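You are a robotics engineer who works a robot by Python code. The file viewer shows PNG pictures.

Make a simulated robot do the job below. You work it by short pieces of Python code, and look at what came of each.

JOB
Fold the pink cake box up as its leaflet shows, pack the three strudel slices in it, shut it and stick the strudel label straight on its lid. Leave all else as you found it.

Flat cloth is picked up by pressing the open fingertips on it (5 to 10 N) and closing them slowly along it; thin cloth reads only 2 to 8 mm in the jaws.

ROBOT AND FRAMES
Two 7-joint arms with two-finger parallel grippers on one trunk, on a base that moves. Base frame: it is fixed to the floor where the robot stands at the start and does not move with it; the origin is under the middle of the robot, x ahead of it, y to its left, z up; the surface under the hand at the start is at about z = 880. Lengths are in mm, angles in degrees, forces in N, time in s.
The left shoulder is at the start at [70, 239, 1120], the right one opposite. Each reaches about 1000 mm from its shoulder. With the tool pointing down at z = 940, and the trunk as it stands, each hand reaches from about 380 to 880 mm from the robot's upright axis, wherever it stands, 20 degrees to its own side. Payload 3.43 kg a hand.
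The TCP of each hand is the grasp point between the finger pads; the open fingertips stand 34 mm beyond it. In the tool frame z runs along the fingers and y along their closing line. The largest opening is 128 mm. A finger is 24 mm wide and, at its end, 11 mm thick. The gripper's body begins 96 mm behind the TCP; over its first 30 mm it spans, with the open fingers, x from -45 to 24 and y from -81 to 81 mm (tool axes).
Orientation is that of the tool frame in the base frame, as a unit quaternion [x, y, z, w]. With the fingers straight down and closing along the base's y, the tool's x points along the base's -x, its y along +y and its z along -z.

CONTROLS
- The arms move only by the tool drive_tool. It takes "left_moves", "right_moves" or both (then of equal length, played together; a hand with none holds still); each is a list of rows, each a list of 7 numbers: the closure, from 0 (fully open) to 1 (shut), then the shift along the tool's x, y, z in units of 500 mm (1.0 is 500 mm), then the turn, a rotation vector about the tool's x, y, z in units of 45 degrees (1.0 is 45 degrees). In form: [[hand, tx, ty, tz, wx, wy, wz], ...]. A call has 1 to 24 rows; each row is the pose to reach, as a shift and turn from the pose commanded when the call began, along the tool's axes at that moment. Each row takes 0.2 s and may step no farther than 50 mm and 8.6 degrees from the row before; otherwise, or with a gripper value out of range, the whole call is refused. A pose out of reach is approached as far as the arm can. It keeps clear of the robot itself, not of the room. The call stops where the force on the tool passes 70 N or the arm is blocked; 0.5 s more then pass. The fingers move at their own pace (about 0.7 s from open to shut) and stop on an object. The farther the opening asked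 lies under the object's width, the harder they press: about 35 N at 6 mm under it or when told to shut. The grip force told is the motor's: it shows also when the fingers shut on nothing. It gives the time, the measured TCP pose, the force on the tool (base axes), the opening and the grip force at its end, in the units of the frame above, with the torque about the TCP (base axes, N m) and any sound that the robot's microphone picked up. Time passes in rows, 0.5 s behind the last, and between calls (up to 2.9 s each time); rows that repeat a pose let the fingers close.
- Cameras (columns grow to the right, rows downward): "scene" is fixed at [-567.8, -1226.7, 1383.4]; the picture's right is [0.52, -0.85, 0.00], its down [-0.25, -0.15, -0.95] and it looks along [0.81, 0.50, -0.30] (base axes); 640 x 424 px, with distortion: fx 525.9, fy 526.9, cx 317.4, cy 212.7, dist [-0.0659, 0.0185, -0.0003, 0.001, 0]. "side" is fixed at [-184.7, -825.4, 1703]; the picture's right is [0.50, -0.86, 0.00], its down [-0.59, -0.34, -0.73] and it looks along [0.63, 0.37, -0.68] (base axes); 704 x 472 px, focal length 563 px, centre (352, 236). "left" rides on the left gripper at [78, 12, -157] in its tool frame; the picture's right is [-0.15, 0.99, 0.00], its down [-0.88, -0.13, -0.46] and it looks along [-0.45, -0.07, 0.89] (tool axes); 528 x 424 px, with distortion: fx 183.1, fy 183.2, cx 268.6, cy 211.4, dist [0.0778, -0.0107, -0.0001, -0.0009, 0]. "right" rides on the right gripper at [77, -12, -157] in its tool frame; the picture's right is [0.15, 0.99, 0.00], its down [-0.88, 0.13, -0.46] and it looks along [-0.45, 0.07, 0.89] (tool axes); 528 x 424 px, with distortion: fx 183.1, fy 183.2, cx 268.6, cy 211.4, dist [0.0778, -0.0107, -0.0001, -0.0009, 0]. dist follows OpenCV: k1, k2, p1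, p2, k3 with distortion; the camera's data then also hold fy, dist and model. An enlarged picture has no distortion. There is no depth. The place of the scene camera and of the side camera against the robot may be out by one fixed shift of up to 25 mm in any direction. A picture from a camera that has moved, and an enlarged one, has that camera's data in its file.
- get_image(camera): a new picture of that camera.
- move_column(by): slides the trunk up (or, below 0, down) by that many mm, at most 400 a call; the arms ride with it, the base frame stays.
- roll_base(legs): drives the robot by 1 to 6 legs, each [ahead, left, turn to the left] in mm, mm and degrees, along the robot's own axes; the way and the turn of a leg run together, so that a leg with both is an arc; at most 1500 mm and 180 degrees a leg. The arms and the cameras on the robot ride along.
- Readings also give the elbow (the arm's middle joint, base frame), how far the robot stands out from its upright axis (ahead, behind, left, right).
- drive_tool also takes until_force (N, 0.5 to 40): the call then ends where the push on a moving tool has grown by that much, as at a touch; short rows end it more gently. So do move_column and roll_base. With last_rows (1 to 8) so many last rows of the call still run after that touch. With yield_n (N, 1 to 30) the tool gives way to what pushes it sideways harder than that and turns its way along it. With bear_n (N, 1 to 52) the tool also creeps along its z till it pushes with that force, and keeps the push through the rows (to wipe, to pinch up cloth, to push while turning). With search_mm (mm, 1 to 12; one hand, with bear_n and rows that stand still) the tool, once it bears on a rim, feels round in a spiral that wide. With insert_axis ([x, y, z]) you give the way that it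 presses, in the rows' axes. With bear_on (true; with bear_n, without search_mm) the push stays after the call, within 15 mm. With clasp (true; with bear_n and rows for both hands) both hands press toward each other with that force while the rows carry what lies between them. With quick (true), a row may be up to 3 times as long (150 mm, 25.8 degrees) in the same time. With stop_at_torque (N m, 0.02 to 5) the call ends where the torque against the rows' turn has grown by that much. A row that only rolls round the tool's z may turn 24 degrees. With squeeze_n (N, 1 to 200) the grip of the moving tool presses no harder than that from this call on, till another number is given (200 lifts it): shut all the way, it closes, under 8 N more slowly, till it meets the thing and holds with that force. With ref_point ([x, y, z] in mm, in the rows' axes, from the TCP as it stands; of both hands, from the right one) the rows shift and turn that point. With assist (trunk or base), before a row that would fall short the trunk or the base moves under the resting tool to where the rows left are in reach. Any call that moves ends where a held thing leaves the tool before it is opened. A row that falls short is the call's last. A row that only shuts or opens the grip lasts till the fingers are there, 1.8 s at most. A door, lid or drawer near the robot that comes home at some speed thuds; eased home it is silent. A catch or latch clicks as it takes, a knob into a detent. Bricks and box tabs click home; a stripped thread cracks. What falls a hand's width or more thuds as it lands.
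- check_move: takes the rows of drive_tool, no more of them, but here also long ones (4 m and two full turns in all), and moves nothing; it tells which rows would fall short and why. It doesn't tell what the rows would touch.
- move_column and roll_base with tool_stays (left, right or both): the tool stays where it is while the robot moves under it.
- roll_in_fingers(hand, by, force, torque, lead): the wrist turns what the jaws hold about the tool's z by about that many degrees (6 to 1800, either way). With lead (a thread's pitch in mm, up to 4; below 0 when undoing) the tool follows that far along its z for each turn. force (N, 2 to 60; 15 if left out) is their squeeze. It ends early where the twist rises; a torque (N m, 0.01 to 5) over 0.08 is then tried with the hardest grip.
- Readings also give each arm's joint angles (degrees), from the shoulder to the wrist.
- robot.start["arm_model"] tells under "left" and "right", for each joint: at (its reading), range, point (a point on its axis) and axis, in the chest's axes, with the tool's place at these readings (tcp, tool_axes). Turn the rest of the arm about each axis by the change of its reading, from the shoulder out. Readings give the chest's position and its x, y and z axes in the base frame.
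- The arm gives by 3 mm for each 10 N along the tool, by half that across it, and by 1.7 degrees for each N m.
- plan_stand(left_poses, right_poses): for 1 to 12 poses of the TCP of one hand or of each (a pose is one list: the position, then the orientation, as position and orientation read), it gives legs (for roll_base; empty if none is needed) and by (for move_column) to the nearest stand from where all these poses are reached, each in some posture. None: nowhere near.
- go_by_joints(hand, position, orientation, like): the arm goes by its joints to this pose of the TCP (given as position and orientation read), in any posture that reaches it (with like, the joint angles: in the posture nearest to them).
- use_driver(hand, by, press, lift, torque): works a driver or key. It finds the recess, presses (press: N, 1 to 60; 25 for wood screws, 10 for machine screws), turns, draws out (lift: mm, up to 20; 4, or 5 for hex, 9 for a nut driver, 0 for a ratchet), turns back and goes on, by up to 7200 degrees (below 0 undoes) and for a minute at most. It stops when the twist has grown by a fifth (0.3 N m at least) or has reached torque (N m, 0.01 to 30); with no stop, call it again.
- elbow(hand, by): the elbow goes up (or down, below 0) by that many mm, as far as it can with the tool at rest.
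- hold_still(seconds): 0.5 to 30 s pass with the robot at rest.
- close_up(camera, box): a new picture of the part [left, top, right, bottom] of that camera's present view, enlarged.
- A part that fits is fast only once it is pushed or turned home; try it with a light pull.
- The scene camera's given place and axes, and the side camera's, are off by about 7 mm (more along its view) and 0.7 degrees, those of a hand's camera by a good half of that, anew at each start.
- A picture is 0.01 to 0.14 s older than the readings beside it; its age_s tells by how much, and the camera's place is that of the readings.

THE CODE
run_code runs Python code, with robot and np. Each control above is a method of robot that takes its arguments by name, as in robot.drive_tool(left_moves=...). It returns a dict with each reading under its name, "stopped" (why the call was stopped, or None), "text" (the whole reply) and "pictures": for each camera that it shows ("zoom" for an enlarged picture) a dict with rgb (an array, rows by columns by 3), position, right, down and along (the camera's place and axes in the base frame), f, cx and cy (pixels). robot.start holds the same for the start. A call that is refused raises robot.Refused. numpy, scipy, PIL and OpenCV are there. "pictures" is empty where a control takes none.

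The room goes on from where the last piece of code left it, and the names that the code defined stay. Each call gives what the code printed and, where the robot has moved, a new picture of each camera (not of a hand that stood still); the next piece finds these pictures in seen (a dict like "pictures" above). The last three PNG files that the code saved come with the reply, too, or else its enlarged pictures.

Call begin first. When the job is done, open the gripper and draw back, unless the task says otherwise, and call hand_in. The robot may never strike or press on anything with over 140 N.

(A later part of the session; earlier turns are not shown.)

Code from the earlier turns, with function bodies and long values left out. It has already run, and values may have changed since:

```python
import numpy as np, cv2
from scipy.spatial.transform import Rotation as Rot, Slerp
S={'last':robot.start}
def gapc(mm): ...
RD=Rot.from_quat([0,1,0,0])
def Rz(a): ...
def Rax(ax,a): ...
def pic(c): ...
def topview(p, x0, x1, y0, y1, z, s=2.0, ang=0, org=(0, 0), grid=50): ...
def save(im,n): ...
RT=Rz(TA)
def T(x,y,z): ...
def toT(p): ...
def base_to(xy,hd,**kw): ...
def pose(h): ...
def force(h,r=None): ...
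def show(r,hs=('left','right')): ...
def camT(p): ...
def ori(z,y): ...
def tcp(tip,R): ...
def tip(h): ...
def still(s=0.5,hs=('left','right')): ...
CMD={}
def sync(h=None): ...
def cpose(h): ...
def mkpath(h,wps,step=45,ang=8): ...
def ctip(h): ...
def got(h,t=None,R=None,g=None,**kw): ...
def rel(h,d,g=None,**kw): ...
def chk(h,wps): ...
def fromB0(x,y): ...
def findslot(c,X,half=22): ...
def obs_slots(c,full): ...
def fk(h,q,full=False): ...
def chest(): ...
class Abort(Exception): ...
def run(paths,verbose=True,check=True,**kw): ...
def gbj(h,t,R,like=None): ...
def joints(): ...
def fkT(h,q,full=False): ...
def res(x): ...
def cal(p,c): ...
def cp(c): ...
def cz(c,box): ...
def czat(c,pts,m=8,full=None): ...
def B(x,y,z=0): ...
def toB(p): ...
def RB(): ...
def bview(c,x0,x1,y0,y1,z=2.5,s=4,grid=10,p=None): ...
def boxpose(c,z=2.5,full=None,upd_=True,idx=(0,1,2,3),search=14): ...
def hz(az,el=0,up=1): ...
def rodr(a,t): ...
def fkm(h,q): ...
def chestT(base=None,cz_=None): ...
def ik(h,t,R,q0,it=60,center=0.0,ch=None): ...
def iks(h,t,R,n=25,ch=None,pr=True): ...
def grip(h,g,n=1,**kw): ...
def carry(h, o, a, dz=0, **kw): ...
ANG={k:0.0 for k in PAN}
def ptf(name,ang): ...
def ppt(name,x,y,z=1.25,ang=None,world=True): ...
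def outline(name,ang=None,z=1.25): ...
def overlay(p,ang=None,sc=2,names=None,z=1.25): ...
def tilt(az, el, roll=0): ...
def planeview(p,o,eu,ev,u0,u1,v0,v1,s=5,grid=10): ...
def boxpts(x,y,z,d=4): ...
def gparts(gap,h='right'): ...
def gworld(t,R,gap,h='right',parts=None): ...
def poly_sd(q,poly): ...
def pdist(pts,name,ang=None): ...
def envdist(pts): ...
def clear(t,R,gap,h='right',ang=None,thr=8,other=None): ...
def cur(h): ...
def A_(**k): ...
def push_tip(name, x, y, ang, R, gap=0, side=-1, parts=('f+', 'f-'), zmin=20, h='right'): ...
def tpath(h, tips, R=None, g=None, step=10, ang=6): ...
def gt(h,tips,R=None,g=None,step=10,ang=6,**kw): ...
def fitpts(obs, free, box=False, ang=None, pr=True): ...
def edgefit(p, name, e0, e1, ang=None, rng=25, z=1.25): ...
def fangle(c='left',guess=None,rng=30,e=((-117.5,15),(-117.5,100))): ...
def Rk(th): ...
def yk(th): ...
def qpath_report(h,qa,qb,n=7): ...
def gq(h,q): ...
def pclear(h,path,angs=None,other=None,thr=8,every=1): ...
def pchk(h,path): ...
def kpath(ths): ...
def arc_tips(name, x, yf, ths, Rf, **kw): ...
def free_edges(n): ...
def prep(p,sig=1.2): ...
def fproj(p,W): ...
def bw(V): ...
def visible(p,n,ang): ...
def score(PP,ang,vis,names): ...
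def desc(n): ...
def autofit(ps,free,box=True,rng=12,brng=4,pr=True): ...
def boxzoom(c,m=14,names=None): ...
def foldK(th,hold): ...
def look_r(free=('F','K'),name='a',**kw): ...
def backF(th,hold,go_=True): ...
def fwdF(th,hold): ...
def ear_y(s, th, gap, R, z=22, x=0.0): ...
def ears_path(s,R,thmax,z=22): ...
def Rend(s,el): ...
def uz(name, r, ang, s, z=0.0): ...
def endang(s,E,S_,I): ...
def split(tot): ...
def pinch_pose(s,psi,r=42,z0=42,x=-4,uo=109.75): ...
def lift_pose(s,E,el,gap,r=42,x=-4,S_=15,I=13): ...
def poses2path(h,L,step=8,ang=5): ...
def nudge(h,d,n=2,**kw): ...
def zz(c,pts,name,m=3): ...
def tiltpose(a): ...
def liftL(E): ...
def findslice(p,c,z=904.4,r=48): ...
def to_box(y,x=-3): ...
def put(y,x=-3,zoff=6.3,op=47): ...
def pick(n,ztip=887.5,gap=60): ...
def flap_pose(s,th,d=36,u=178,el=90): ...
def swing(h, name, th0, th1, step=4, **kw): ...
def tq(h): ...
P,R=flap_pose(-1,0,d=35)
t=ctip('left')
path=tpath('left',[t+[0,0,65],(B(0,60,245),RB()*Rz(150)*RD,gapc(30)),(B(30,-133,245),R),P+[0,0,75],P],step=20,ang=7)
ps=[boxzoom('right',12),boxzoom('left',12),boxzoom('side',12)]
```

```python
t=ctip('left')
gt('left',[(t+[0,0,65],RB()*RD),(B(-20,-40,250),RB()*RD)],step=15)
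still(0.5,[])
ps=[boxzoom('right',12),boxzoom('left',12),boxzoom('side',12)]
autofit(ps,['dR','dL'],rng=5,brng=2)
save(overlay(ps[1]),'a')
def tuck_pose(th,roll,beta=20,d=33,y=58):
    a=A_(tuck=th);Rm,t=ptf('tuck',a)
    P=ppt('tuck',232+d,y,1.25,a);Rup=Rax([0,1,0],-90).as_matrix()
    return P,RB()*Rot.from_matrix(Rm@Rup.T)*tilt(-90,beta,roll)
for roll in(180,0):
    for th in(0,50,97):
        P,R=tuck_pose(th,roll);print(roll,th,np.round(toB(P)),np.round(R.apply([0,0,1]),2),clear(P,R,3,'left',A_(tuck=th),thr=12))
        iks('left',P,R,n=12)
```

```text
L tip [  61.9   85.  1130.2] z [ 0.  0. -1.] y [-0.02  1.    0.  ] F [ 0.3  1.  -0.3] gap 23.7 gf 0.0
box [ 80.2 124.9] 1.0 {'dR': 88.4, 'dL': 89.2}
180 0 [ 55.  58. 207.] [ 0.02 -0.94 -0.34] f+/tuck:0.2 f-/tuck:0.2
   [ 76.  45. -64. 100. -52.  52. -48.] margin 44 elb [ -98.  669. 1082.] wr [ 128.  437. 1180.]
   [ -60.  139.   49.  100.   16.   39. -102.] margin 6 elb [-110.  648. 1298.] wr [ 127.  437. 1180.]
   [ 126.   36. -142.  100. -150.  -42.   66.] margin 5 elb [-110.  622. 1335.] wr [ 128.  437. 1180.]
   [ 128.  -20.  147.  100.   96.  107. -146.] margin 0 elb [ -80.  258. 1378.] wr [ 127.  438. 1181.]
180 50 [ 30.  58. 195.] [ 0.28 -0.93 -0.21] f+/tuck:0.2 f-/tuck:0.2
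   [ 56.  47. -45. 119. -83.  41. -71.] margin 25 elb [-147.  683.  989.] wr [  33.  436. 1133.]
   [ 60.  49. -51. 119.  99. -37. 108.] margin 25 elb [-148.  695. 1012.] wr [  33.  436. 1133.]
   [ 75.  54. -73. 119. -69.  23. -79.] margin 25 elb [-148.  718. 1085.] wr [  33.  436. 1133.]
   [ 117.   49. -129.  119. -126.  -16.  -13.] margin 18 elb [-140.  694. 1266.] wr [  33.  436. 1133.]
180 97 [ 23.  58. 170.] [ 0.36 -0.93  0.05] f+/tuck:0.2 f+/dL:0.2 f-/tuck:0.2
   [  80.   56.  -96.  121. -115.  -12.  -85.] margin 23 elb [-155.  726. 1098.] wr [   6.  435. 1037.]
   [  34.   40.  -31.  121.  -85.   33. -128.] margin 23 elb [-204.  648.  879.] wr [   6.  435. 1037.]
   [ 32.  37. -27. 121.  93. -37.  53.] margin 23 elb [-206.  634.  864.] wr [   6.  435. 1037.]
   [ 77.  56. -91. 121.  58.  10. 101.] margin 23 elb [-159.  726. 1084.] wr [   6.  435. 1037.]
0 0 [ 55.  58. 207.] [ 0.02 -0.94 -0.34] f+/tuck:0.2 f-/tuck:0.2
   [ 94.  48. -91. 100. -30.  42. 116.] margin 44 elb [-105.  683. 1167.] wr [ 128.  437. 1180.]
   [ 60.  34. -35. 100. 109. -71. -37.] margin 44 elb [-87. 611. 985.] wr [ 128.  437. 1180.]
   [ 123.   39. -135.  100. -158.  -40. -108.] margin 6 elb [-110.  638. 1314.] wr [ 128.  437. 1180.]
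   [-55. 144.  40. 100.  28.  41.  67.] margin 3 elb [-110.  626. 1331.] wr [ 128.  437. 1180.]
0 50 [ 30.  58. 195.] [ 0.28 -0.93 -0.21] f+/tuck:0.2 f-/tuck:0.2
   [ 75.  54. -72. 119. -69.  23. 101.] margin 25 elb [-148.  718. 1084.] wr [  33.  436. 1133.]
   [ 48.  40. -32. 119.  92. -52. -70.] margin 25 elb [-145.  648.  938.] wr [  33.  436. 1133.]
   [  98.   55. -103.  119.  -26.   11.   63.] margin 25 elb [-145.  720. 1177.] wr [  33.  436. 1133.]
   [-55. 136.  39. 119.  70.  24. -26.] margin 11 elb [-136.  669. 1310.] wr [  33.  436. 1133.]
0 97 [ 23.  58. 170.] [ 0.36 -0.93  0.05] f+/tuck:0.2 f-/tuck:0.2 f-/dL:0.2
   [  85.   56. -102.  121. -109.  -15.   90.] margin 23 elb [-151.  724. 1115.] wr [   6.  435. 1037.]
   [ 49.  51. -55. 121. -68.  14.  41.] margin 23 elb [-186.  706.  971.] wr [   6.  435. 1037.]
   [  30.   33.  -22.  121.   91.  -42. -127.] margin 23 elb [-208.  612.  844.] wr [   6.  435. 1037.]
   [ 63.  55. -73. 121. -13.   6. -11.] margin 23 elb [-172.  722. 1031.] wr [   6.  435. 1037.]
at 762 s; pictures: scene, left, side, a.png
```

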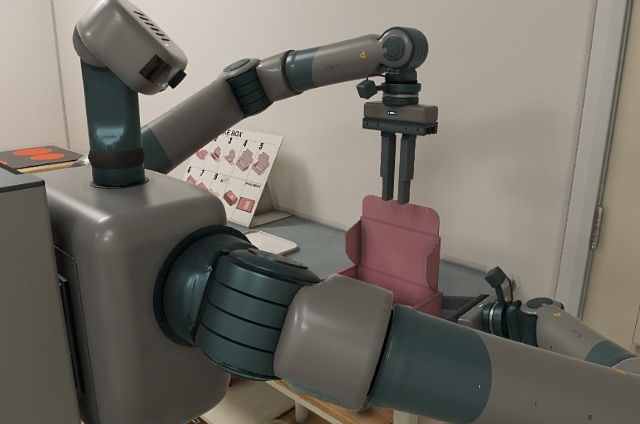

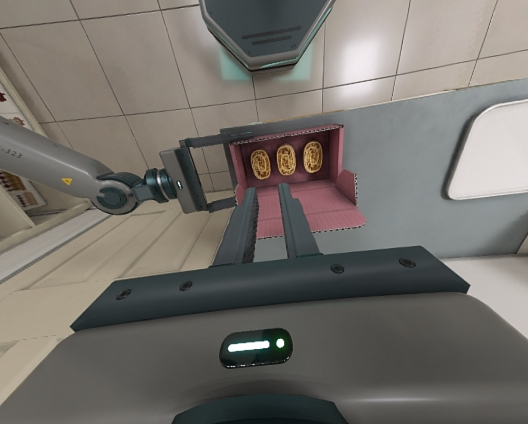

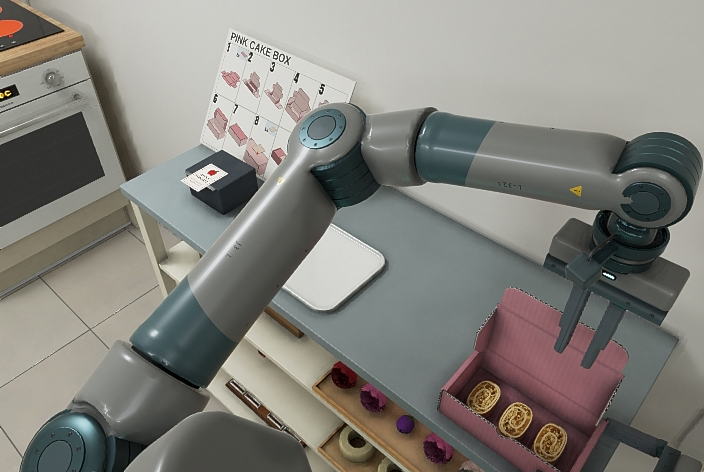

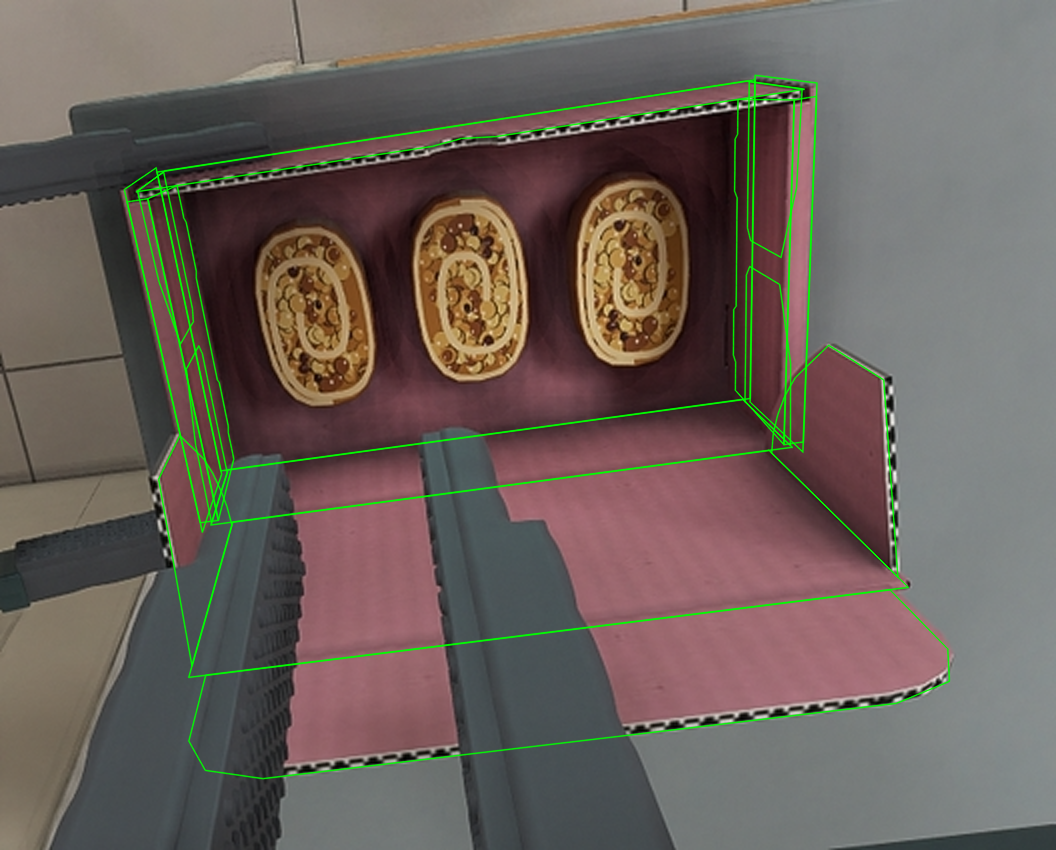

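```python
for beta in(0,8):
  for d,y in((38,60),(40,62),(41,56)):
    print(beta,d,y,[ (th,[c for c in clear(*tuck_pose(th,180,beta,d,y),3,'left',A_(tuck=th),thr=12).split() if 'tuck' not in c]) for th in(85,90,95)])
P,R=tuck_pose(0,180,6,40,60)
pre=[(B(10,120,265),RB()*Rz(70)*RD,gapc(30)),(B(50,150,245),RB()*tilt(-90,55,180)),(P+RB().apply([0,55,6]),R),(P,R)]
path=tpath('left',pre,step=25,ang=8)
pclear('left',path,thr=9,every=2)
path2=path+[(tcp(*tuck_pose(th,180,6,40,60)),tuck_pose(th,180,6,40,60)[1],1.0) for th in range(5,96,5)]
pchk('left',path2)
q=np.array(S['last']['left_joint angles'])
for i,(p_,R_,g_) in enumerate(path2):
    q,e,_=ik('left',p_+R_.apply([0,0,34]),R_,q)
    if i%4==0 or i==len(path2)-1: print(i,np.round(q),round(e,4))
```

```text
0 38 60 [(85, ['f+/dL:5.2']), (90, ['f+/dL:3.4']), (95, ['f+/dL:0.9'])]
0 40 62 [(85, ['f+/dL:6.8']), (90, ['f+/dL:4.1']), (95, ['f+/dL:1.4'])]
0 41 56 [(85, ['f+/dL:2.7']), (90, ['f+/dL:1.0']), (95, ['f+/dL:0.9'])]
8 38 60 [(85, ['f+/dL:7.3']), (90, ['f+/dL:5.1']), (95, ['f+/dL:2.1'])]
8 40 62 [(85, ['f+/dL:8.8']), (90, ['f+/dL:5.7']), (95, ['f+/dL:2.6'])]
8 41 56 [(85, ['f+/dL:5.5']), (90, ['f+/dL:2.8']), (95, ['f+/dL:1.0'])]
every row is in reach
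0 [115.   8. -85.  84. -66. 101. -92.] 0.0008
4 [118.  17. -89.  88. -64.  99. -67.] 0.0
8 [121.  25. -94.  90. -62.  99. -42.] 0.0
12 [113.  38. -90.  92. -57.  85. -39.] 0.0
16 [101.  49. -83.  95. -49.  67. -44.] 0.0
20 [ 79.  53. -71.  98. -32.  51. -65.] 0.0001
24 [ 74.  48. -69.  99. -30.  43. -70.] 0.0
28 [ 70.  49. -65. 104. -35.  40. -85.] 0.0006
32 [  64.   49.  -60.  108.  -41.   37. -101.] 0.0006
36 [  58.   49.  -55.  111.  -45.   36. -118.] 0.0008
40 [  51.   47.  -48.  111.  -49.   37. -138.] 0.0
43 [  46.   45.  -43.  111.  -51.   39. -153.] 0.0
at 762 s; pictures: scene, side
```

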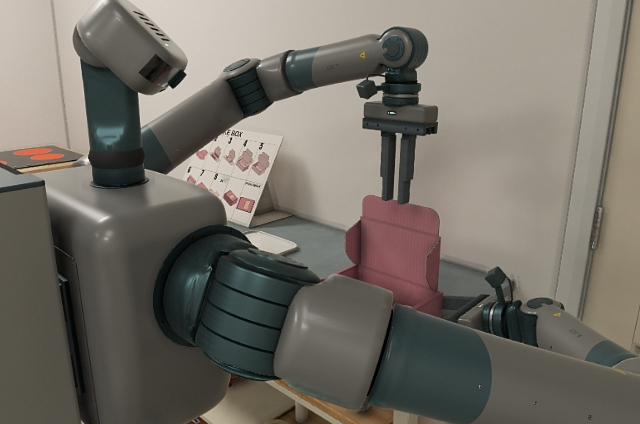

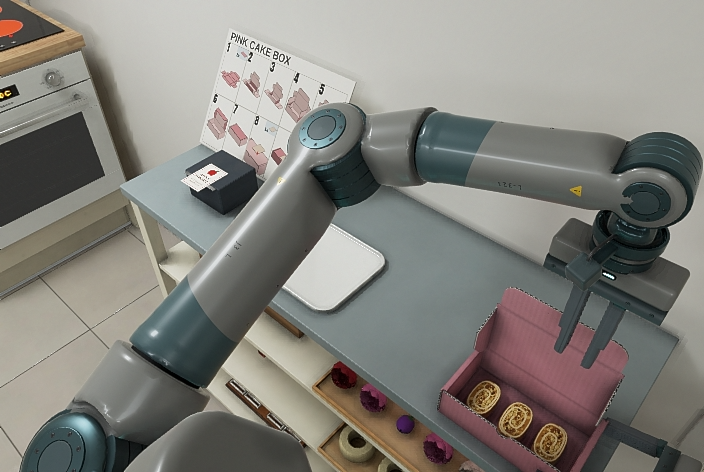

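```python
run({'left':path});joints()
still(0.5,['left'])
print(toB(tip('left')),toB(P))
p=boxzoom('left',14,['tuck','dL'])
save(overlay(p),'a')
```

```text
L tip [ 133.1  187.7 1094.8] z [ 0.02 -0.99 -0.1 ] y [-1.   -0.02 -0.03] F [ 0.   0.8 -0.3] gap 29.9 gf 0.0
left [74.3, 48.4, -69.8, 100.1, -28.9, 42.4, -70.2] elbow [-120.  688. 1074.]
right [65.6, 54.5, -81.5, 101.6, -29.5, 43.3, -86.2] elbow [-165. -422. 1032.]
L tip [ 133.9  186.5 1095.7] z [ 0.02 -0.99 -0.1 ] y [-1.   -0.02 -0.03] F [-0.2 -0.5 -0.3] gap 29.9 gf 0.1
[ 54.76  60.63 215.34] [ 54.78  60.   214.41]
at 770 s; pictures: scene, left, side, a.png
```

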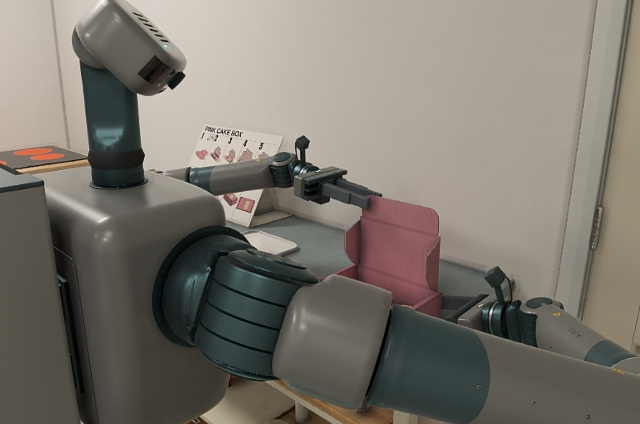

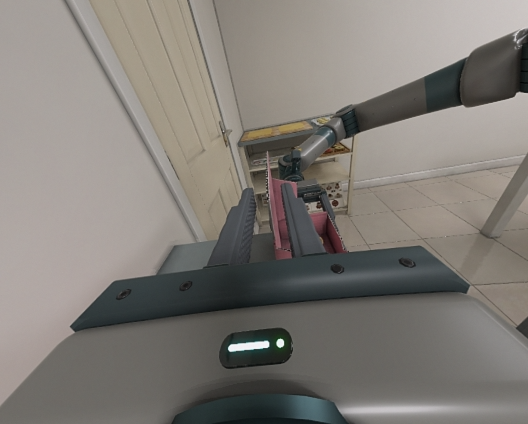

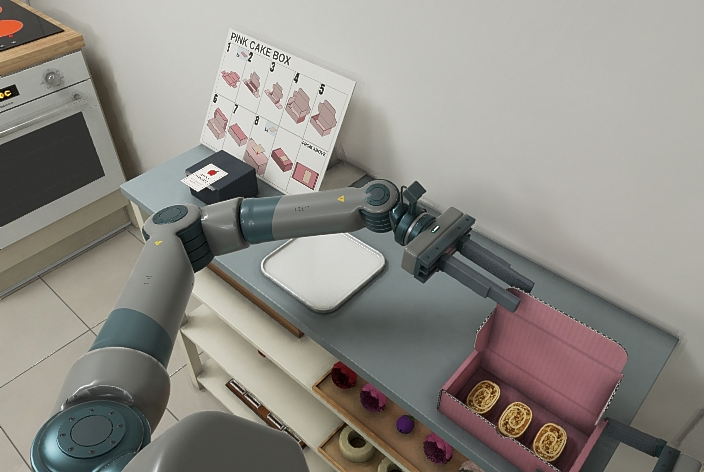

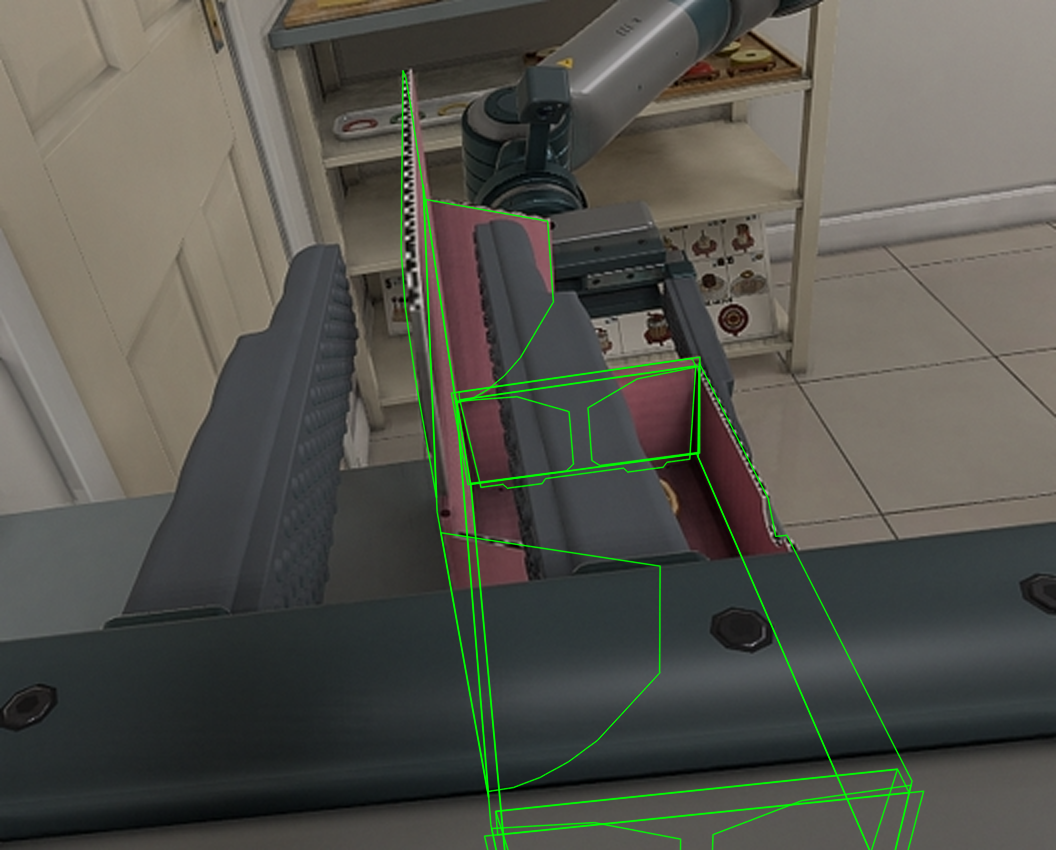

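```python
grip('left',1.0,1,squeeze_n=25)
swing('left','tuck',0,50);print(tq('left'))
if np.linalg.norm(force('left'))>9: raise Abort('force')
swing('left','tuck',50,90);print(tq('left'));print(toB(tip('left')),toB(tuck_pose(90,180,6,40,60)[0]))
p=boxzoom('side',12);save(overlay(p),'a')
swing('left','tuck',90,62);print(tq('left'))
grip('left',gapc(20),3)
still(1.0)
ps=[boxzoom('right',12),boxzoom('left',12),boxzoom('side',12)]
autofit(ps,['lid','tuck'],rng=8,brng=2)
save(overlay(ps[2]),'b');save(overlay(ps[1]),'c')
```

```text
L tip [ 133.5  186.2 1095.8] z [ 0.02 -0.99 -0.1 ] y [-1.   -0.02 -0.02] F [-0.1  0.9  0.7] gap 1.9 gf 31.3
L tip [ 103.4  185.8 1080.2] z [ 0.09 -0.99 -0.06] y [-0.63 -0.01 -0.78] F [-1.5  0.5  4.8] gap 2.2 gf 21.8
{'left_ft_torque': array([ 0.03,  0.16, -0.06])}
L tip [  94.7  186.2 1054. ] z [ 0.11 -0.99  0.  ] y [ 0.02  0.   -1.  ] F [-0.6  0.2  2.3] gap 2.0 gf 21.5
{'left_ft_torque': array([-0.07,  0.06, -0.35])}
[ 15.58  61.11 173.56] [ 15.7   60.   173.51]
L tip [ 100.1  184.9 1072.5] z [ 0.11 -0.99 -0.05] y [-0.45 -0.01 -0.89] F [-0.9  0.2  3.7] gap 2.0 gf 21.7
{'left_ft_torque': array([ 0.13, -0.07,  0.  ])}
L tip [ 100.2  186.5 1071.8] z [ 0.11 -0.99 -0.05] y [-0.45 -0.01 -0.89] F [-0.2 -0.8  0.4] gap 20.0 gf 0.0
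L tip [ 100.2  186.5 1071.7] z [ 0.11 -0.99 -0.05] y [-0.45 -0.01 -0.89] F [ 0.2  0.  -0.7] gap 20.0 gf 0.0
R tip [ 82.4  60.2 903.6] z [-0.01  0.96 -0.26] y [1.   0.01 0.  ] F [ 0.4  1.  -0.3] gap 120.4 gf 7.4
box [ 81.6 127.1] 1.1 {'lid': 1.8, 'tuck': 54.8}
at 780 s; pictures: scene, left, side, a.png, b.png, c.png
```

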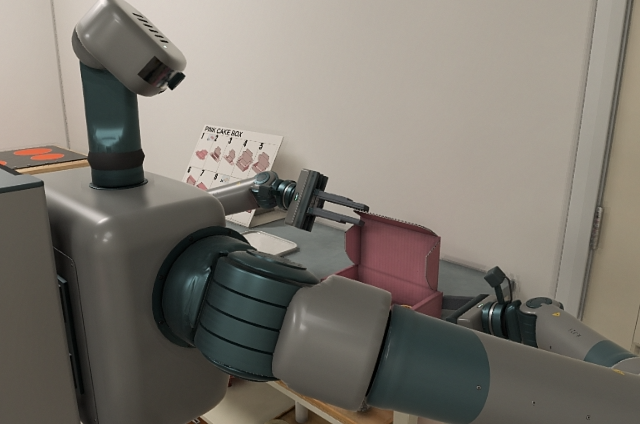

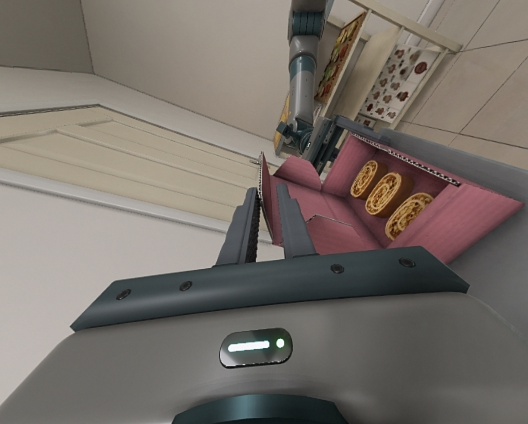

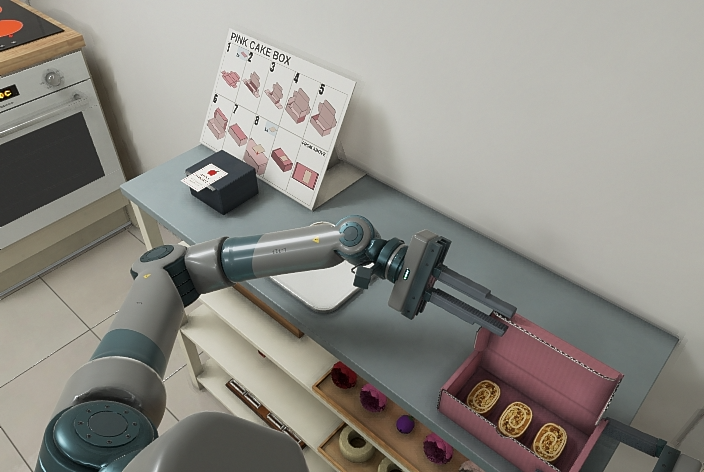

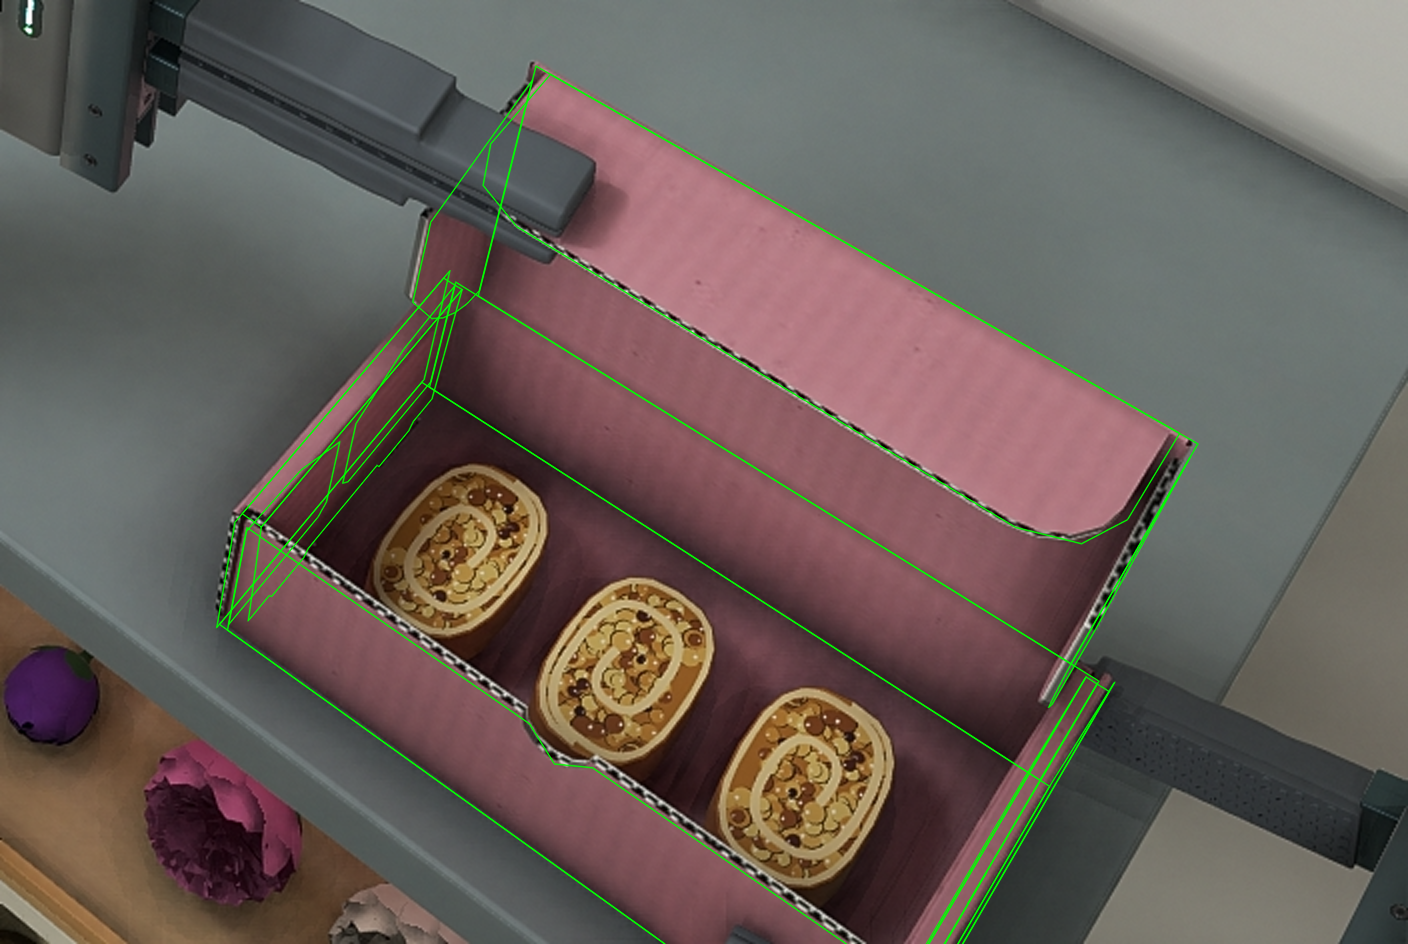

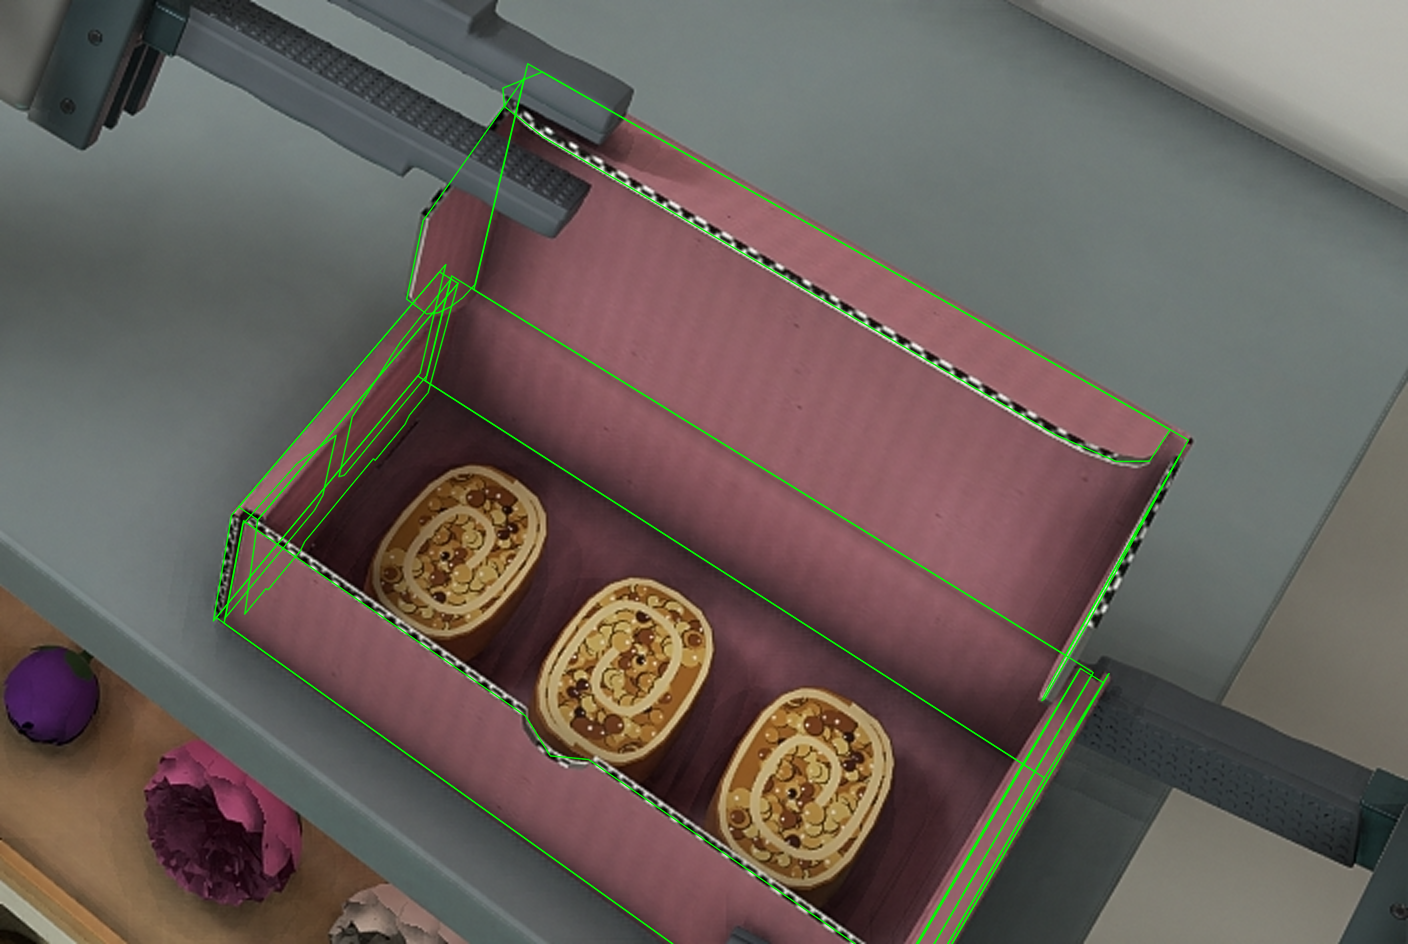

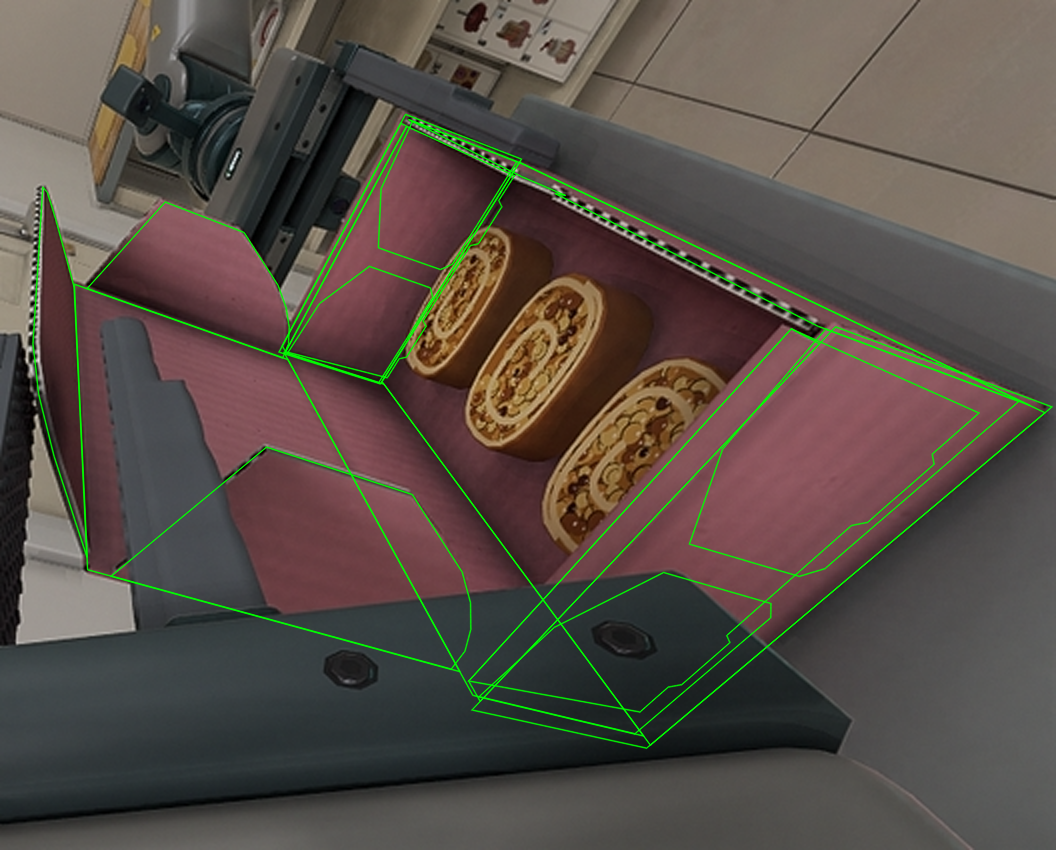

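```python
ANG.update(tuck=62,lid=1.3)
grip('left',1.0,1,squeeze_n=25)
swing('left','tuck',62,91)
still(8.0,['left'])
swing('left','tuck',91,68)
grip('left',gapc(20),3)
still(0.8,['left'])
t=ctip('left');R=CMD['left'][1]
path=tpath('left',[t-R.apply([0,0,60])],step=10)
pclear('left',path,A_(tuck=66),thr=4)
run({'left':path})
still(0.5,[])
ps=[boxzoom('right',12),boxzoom('left',12),boxzoom('side',12)]
autofit(ps,['lid','tuck'],rng=8,brng=2)
save(overlay(ps[2]),'b');save(overlay(ps[1]),'c')
```

```text
L tip [ 100.1  186.1 1071.8] z [ 0.11 -0.99 -0.05] y [-0.45 -0.01 -0.89] F [-0.9  1.2  0.1] gap 2.1 gf 21.7
L tip [  94.8  184.9 1054.7] z [ 0.12 -0.99  0.  ] y [ 0.04  0.   -1.  ] F [-0.6 -0.1  3.5] gap 2.1 gf 21.7
L tip [  94.9  184.9 1054.5] z [ 0.12 -0.99  0.  ] y [ 0.04  0.   -1.  ] F [-0.6  0.1  3.3] gap 2.1 gf 22.1
L tip [  99.1  186.6 1068. ] z [ 0.11 -0.99 -0.04] y [-0.35 -0.   -0.94] F [-0.5  1.1 -0.1] gap 2.1 gf 21.6
L tip [  98.8  186.4 1068.1] z [ 0.11 -0.99 -0.04] y [-0.35 -0.   -0.94] F [-0.3  0.1 -0.4] gap 20.0 gf 0.1
L tip [  98.8  186.3 1068. ] z [ 0.11 -0.99 -0.04] y [-0.35 -0.   -0.94] F [ 1.2  1.2 -0.9] gap 20.0 gf 0.1
L tip [  91.5  244.4 1071.3] z [ 0.11 -0.99 -0.04] y [-0.35 -0.   -0.94] F [-0.1  0.5 -0.4] gap 20.0 gf 0.0
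box [ 82.1 127.1] 1.2 {'lid': 2.9, 'tuck': 65.2}
at 798 s; pictures: scene, left, side, b.png, c.png
```

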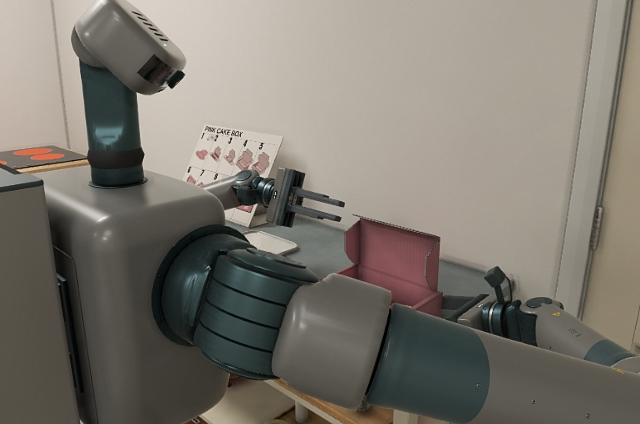

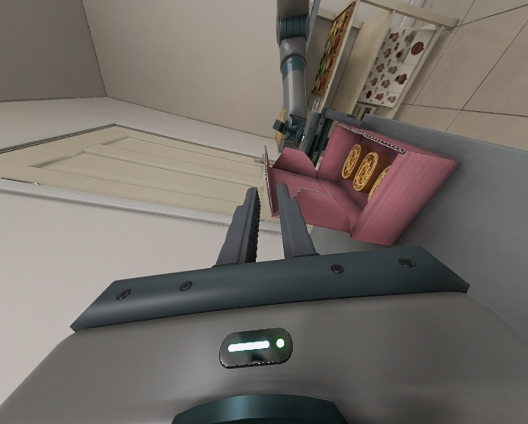

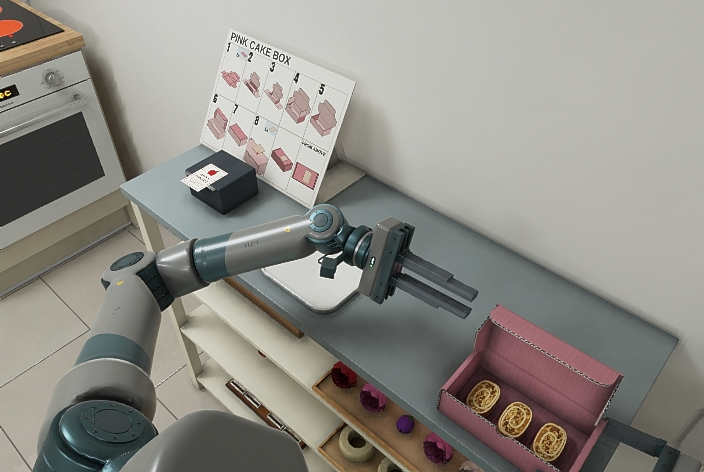

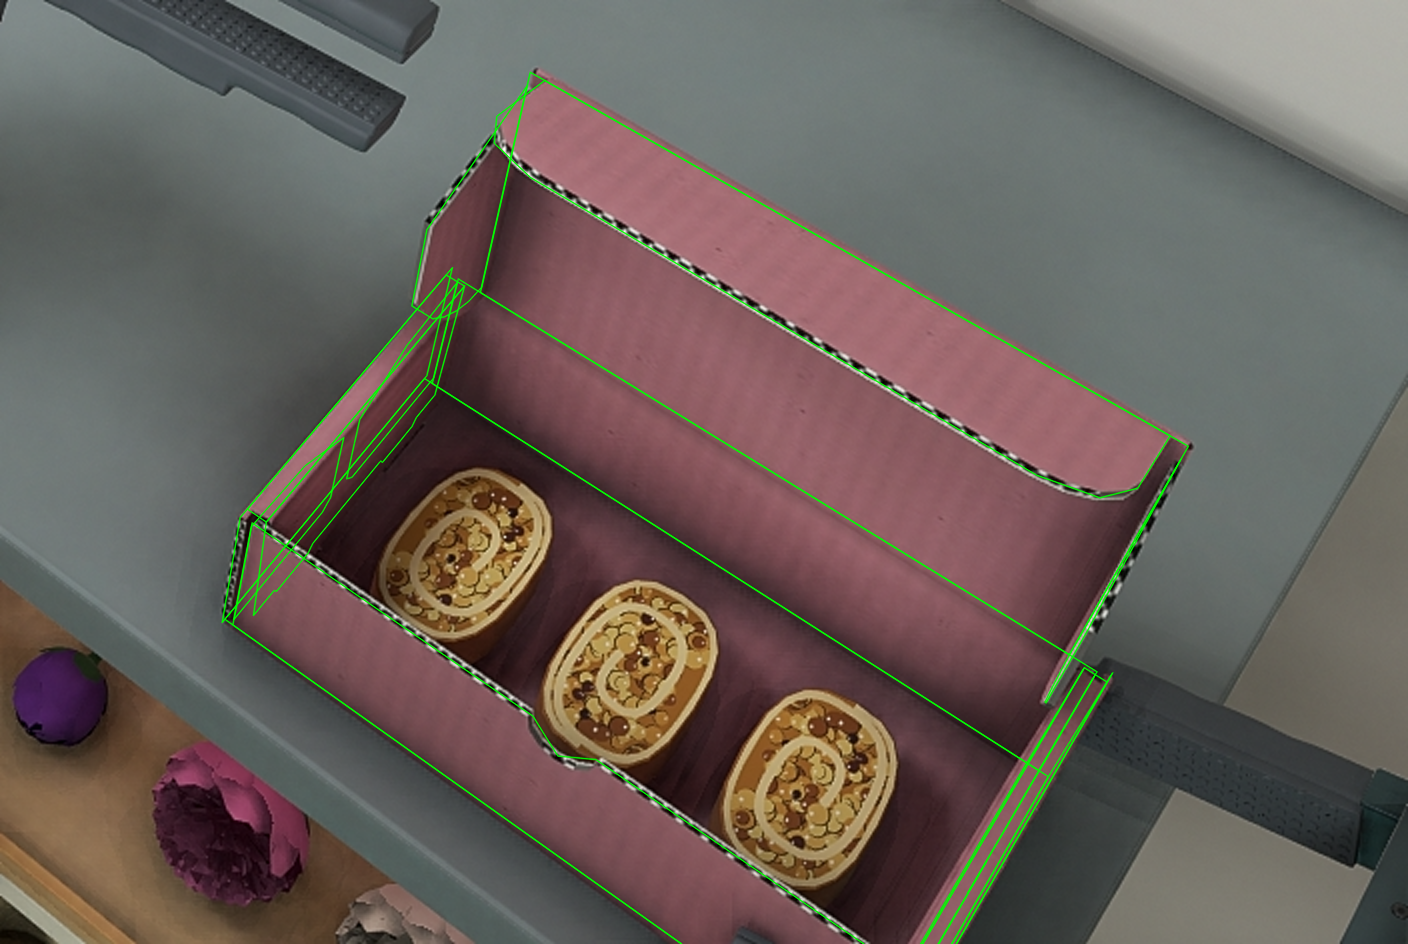

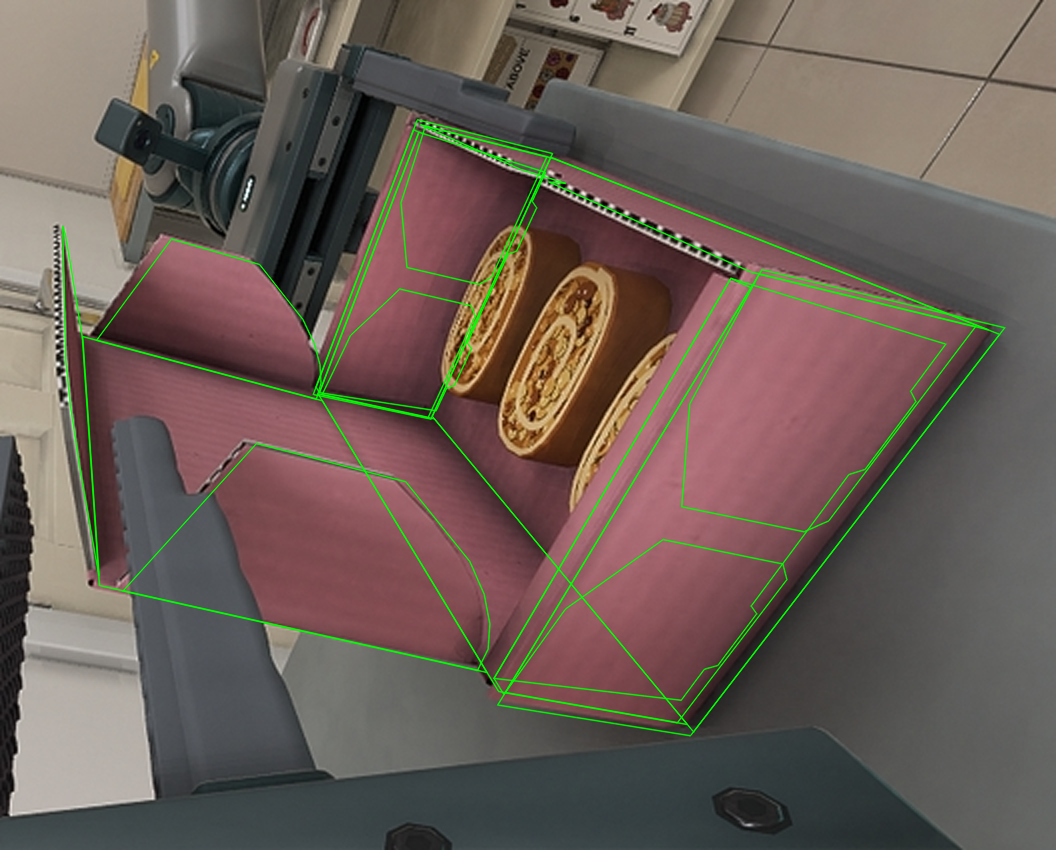

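```python
t=ctip('left')
path=tpath('left',[(B(15,150,235),RB()*tilt(-90,20,180),gapc(70)),(B(20,120,260),RB()*tilt(-90,70,180)),(B(28,-5,235),RB()*Rz(90)*RD)],step=25,ang=8)
pclear('left',path,thr=12,every=2)
if pchk('left',path):
    run({'left':path});joints()
    still(0.5,[])
    ps=[boxzoom('right',12),boxzoom('left',12),boxzoom('side',12)]
    autofit(ps,['lid','tuck'],rng=3,brng=2)
    save(overlay(ps[1]),'c')
def plane2(name,a):
    Rm,t=ptf(name,a);n=-(Rm@np.array([0,0,1.]));o=Rm@np.array([232,0,0.])+t;u=Rm@np.array([1,0,0.])
    return o[[0,2]],n[[0,2]],u[[0,2]]
def backtip(phi,s,G_=70):
    o,n,u=plane2('lid',A_(lid=phi));c=o-u*s
    return np.array([c[0]-G_/2,c[1]])
def wedge(phi,tau,G_=70):
    a=A_(lid=phi,tuck=tau);o1,n1,u1=plane2('lid',a);o2,n2,u2=plane2('tuck',a);e=np.array([G_/2,0])
    c=np.linalg.solve(np.array([n1,n2]),[n1@(o1-e),n2@(o2+e)])
    tp=ppt('tuck',285.3,0,0,a,world=False)[[0,2]]
    return c,-(c+e-o1)@u1,(c-e-o2)@u2,tp
ANG['K']=90.3
for G_ in(70,76):
  print(G_)
  for phi,tau in((57,65),(57,75),(57,85),(57,95),(57,105),(59,108),(62,108),(65,107),(68,105),(70,103)):
    c,s,d,tp=wedge(phi,tau,G_);print(phi,tau,np.round(c,1),'s',round(s,1),'d',round(d,1),'tucktip',np.round(tp,1))
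```

```text
every row is in reach
L tip [ 108.9  123.1 1115.5] z [-0. -0. -1.] y [-1.   -0.02  0.  ] F [ 0.  -0.5 -0.2] gap 70.2 gf 0.1
left [117.9, 9.9, -94.6, 79.5, -63.1, 95.1, -18.9] elbow [ -40.  429. 1340.]
right [65.8, 54.5, -81.5, 101.7, -29.6, 43.2, -86.0] elbow [-167. -422. 1036.]
box [ 82.4 126. ] 0.9 {'lid': 3.4, 'tuck': 62.6}
70
57 65 [-38.1 101. ] s 40.5 d 40.9 tucktip [-83.6  94.4]
57 75 [-31.9  97. ] s 47.8 d 38.2 tucktip [-78.1  86.9]
57 85 [-26.4  93.4] s 54.5 d 36.8 tucktip [-71.4  80.4]
57 95 [-21.  90.] s 60.9 d 36.6 tucktip [-63.7  75.2]
57 105 [-15.5  86.4] s 67.4 d 37.5 tucktip [-55.3  71.4]
59 108 [-14.1  83.7] s 70.1 d 35.9 tucktip [-52.9  66.7]
62 108 [-14.6  81.4] s 70.8 d 32.5 tucktip [-53.1  60.8]
65 107 [-15.6  79.3] s 70.8 d 28.9 tucktip [-53.9  55.1]
68 105 [-17.1  77.4] s 70.3 d 25.2 tucktip [-55.4  49.5]
70 103 [-18.2  76.2] s 69.8 d 22.6 tucktip [-56.8  45.8]
76
57 65 [-38.1  99.1] s 44.0 d 44.5 tucktip [-83.6  94.4]
57 75 [-31.4  94.8] s 52.0 d 41.5 tucktip [-78.1  86.9]
57 85 [-25.4  90.9] s 59.2 d 40.1 tucktip [-71.4  80.4]
57 95 [-19.5  87.1] s 66.2 d 39.9 tucktip [-63.7  75.2]
57 105 [-13.5  83.2] s 73.3 d 40.9 tucktip [-55.3  71.4]
59 108 [-11.8  80.6] s 76.2 d 39.1 tucktip [-52.9  66.7]
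62 108 [-12.1  78.5] s 77.0 d 35.4 tucktip [-53.1  60.8]
65 107 [-13.   76.7] s 77.1 d 31.5 tucktip [-53.9  55.1]
68 105 [-14.3  75.2] s 76.5 d 27.5 tucktip [-55.4  49.5]
70 103 [-15.4  74.1] s 75.9 d 24.7 tucktip [-56.8  45.8]
at 804 s; pictures: scene, left, side, c.png
```

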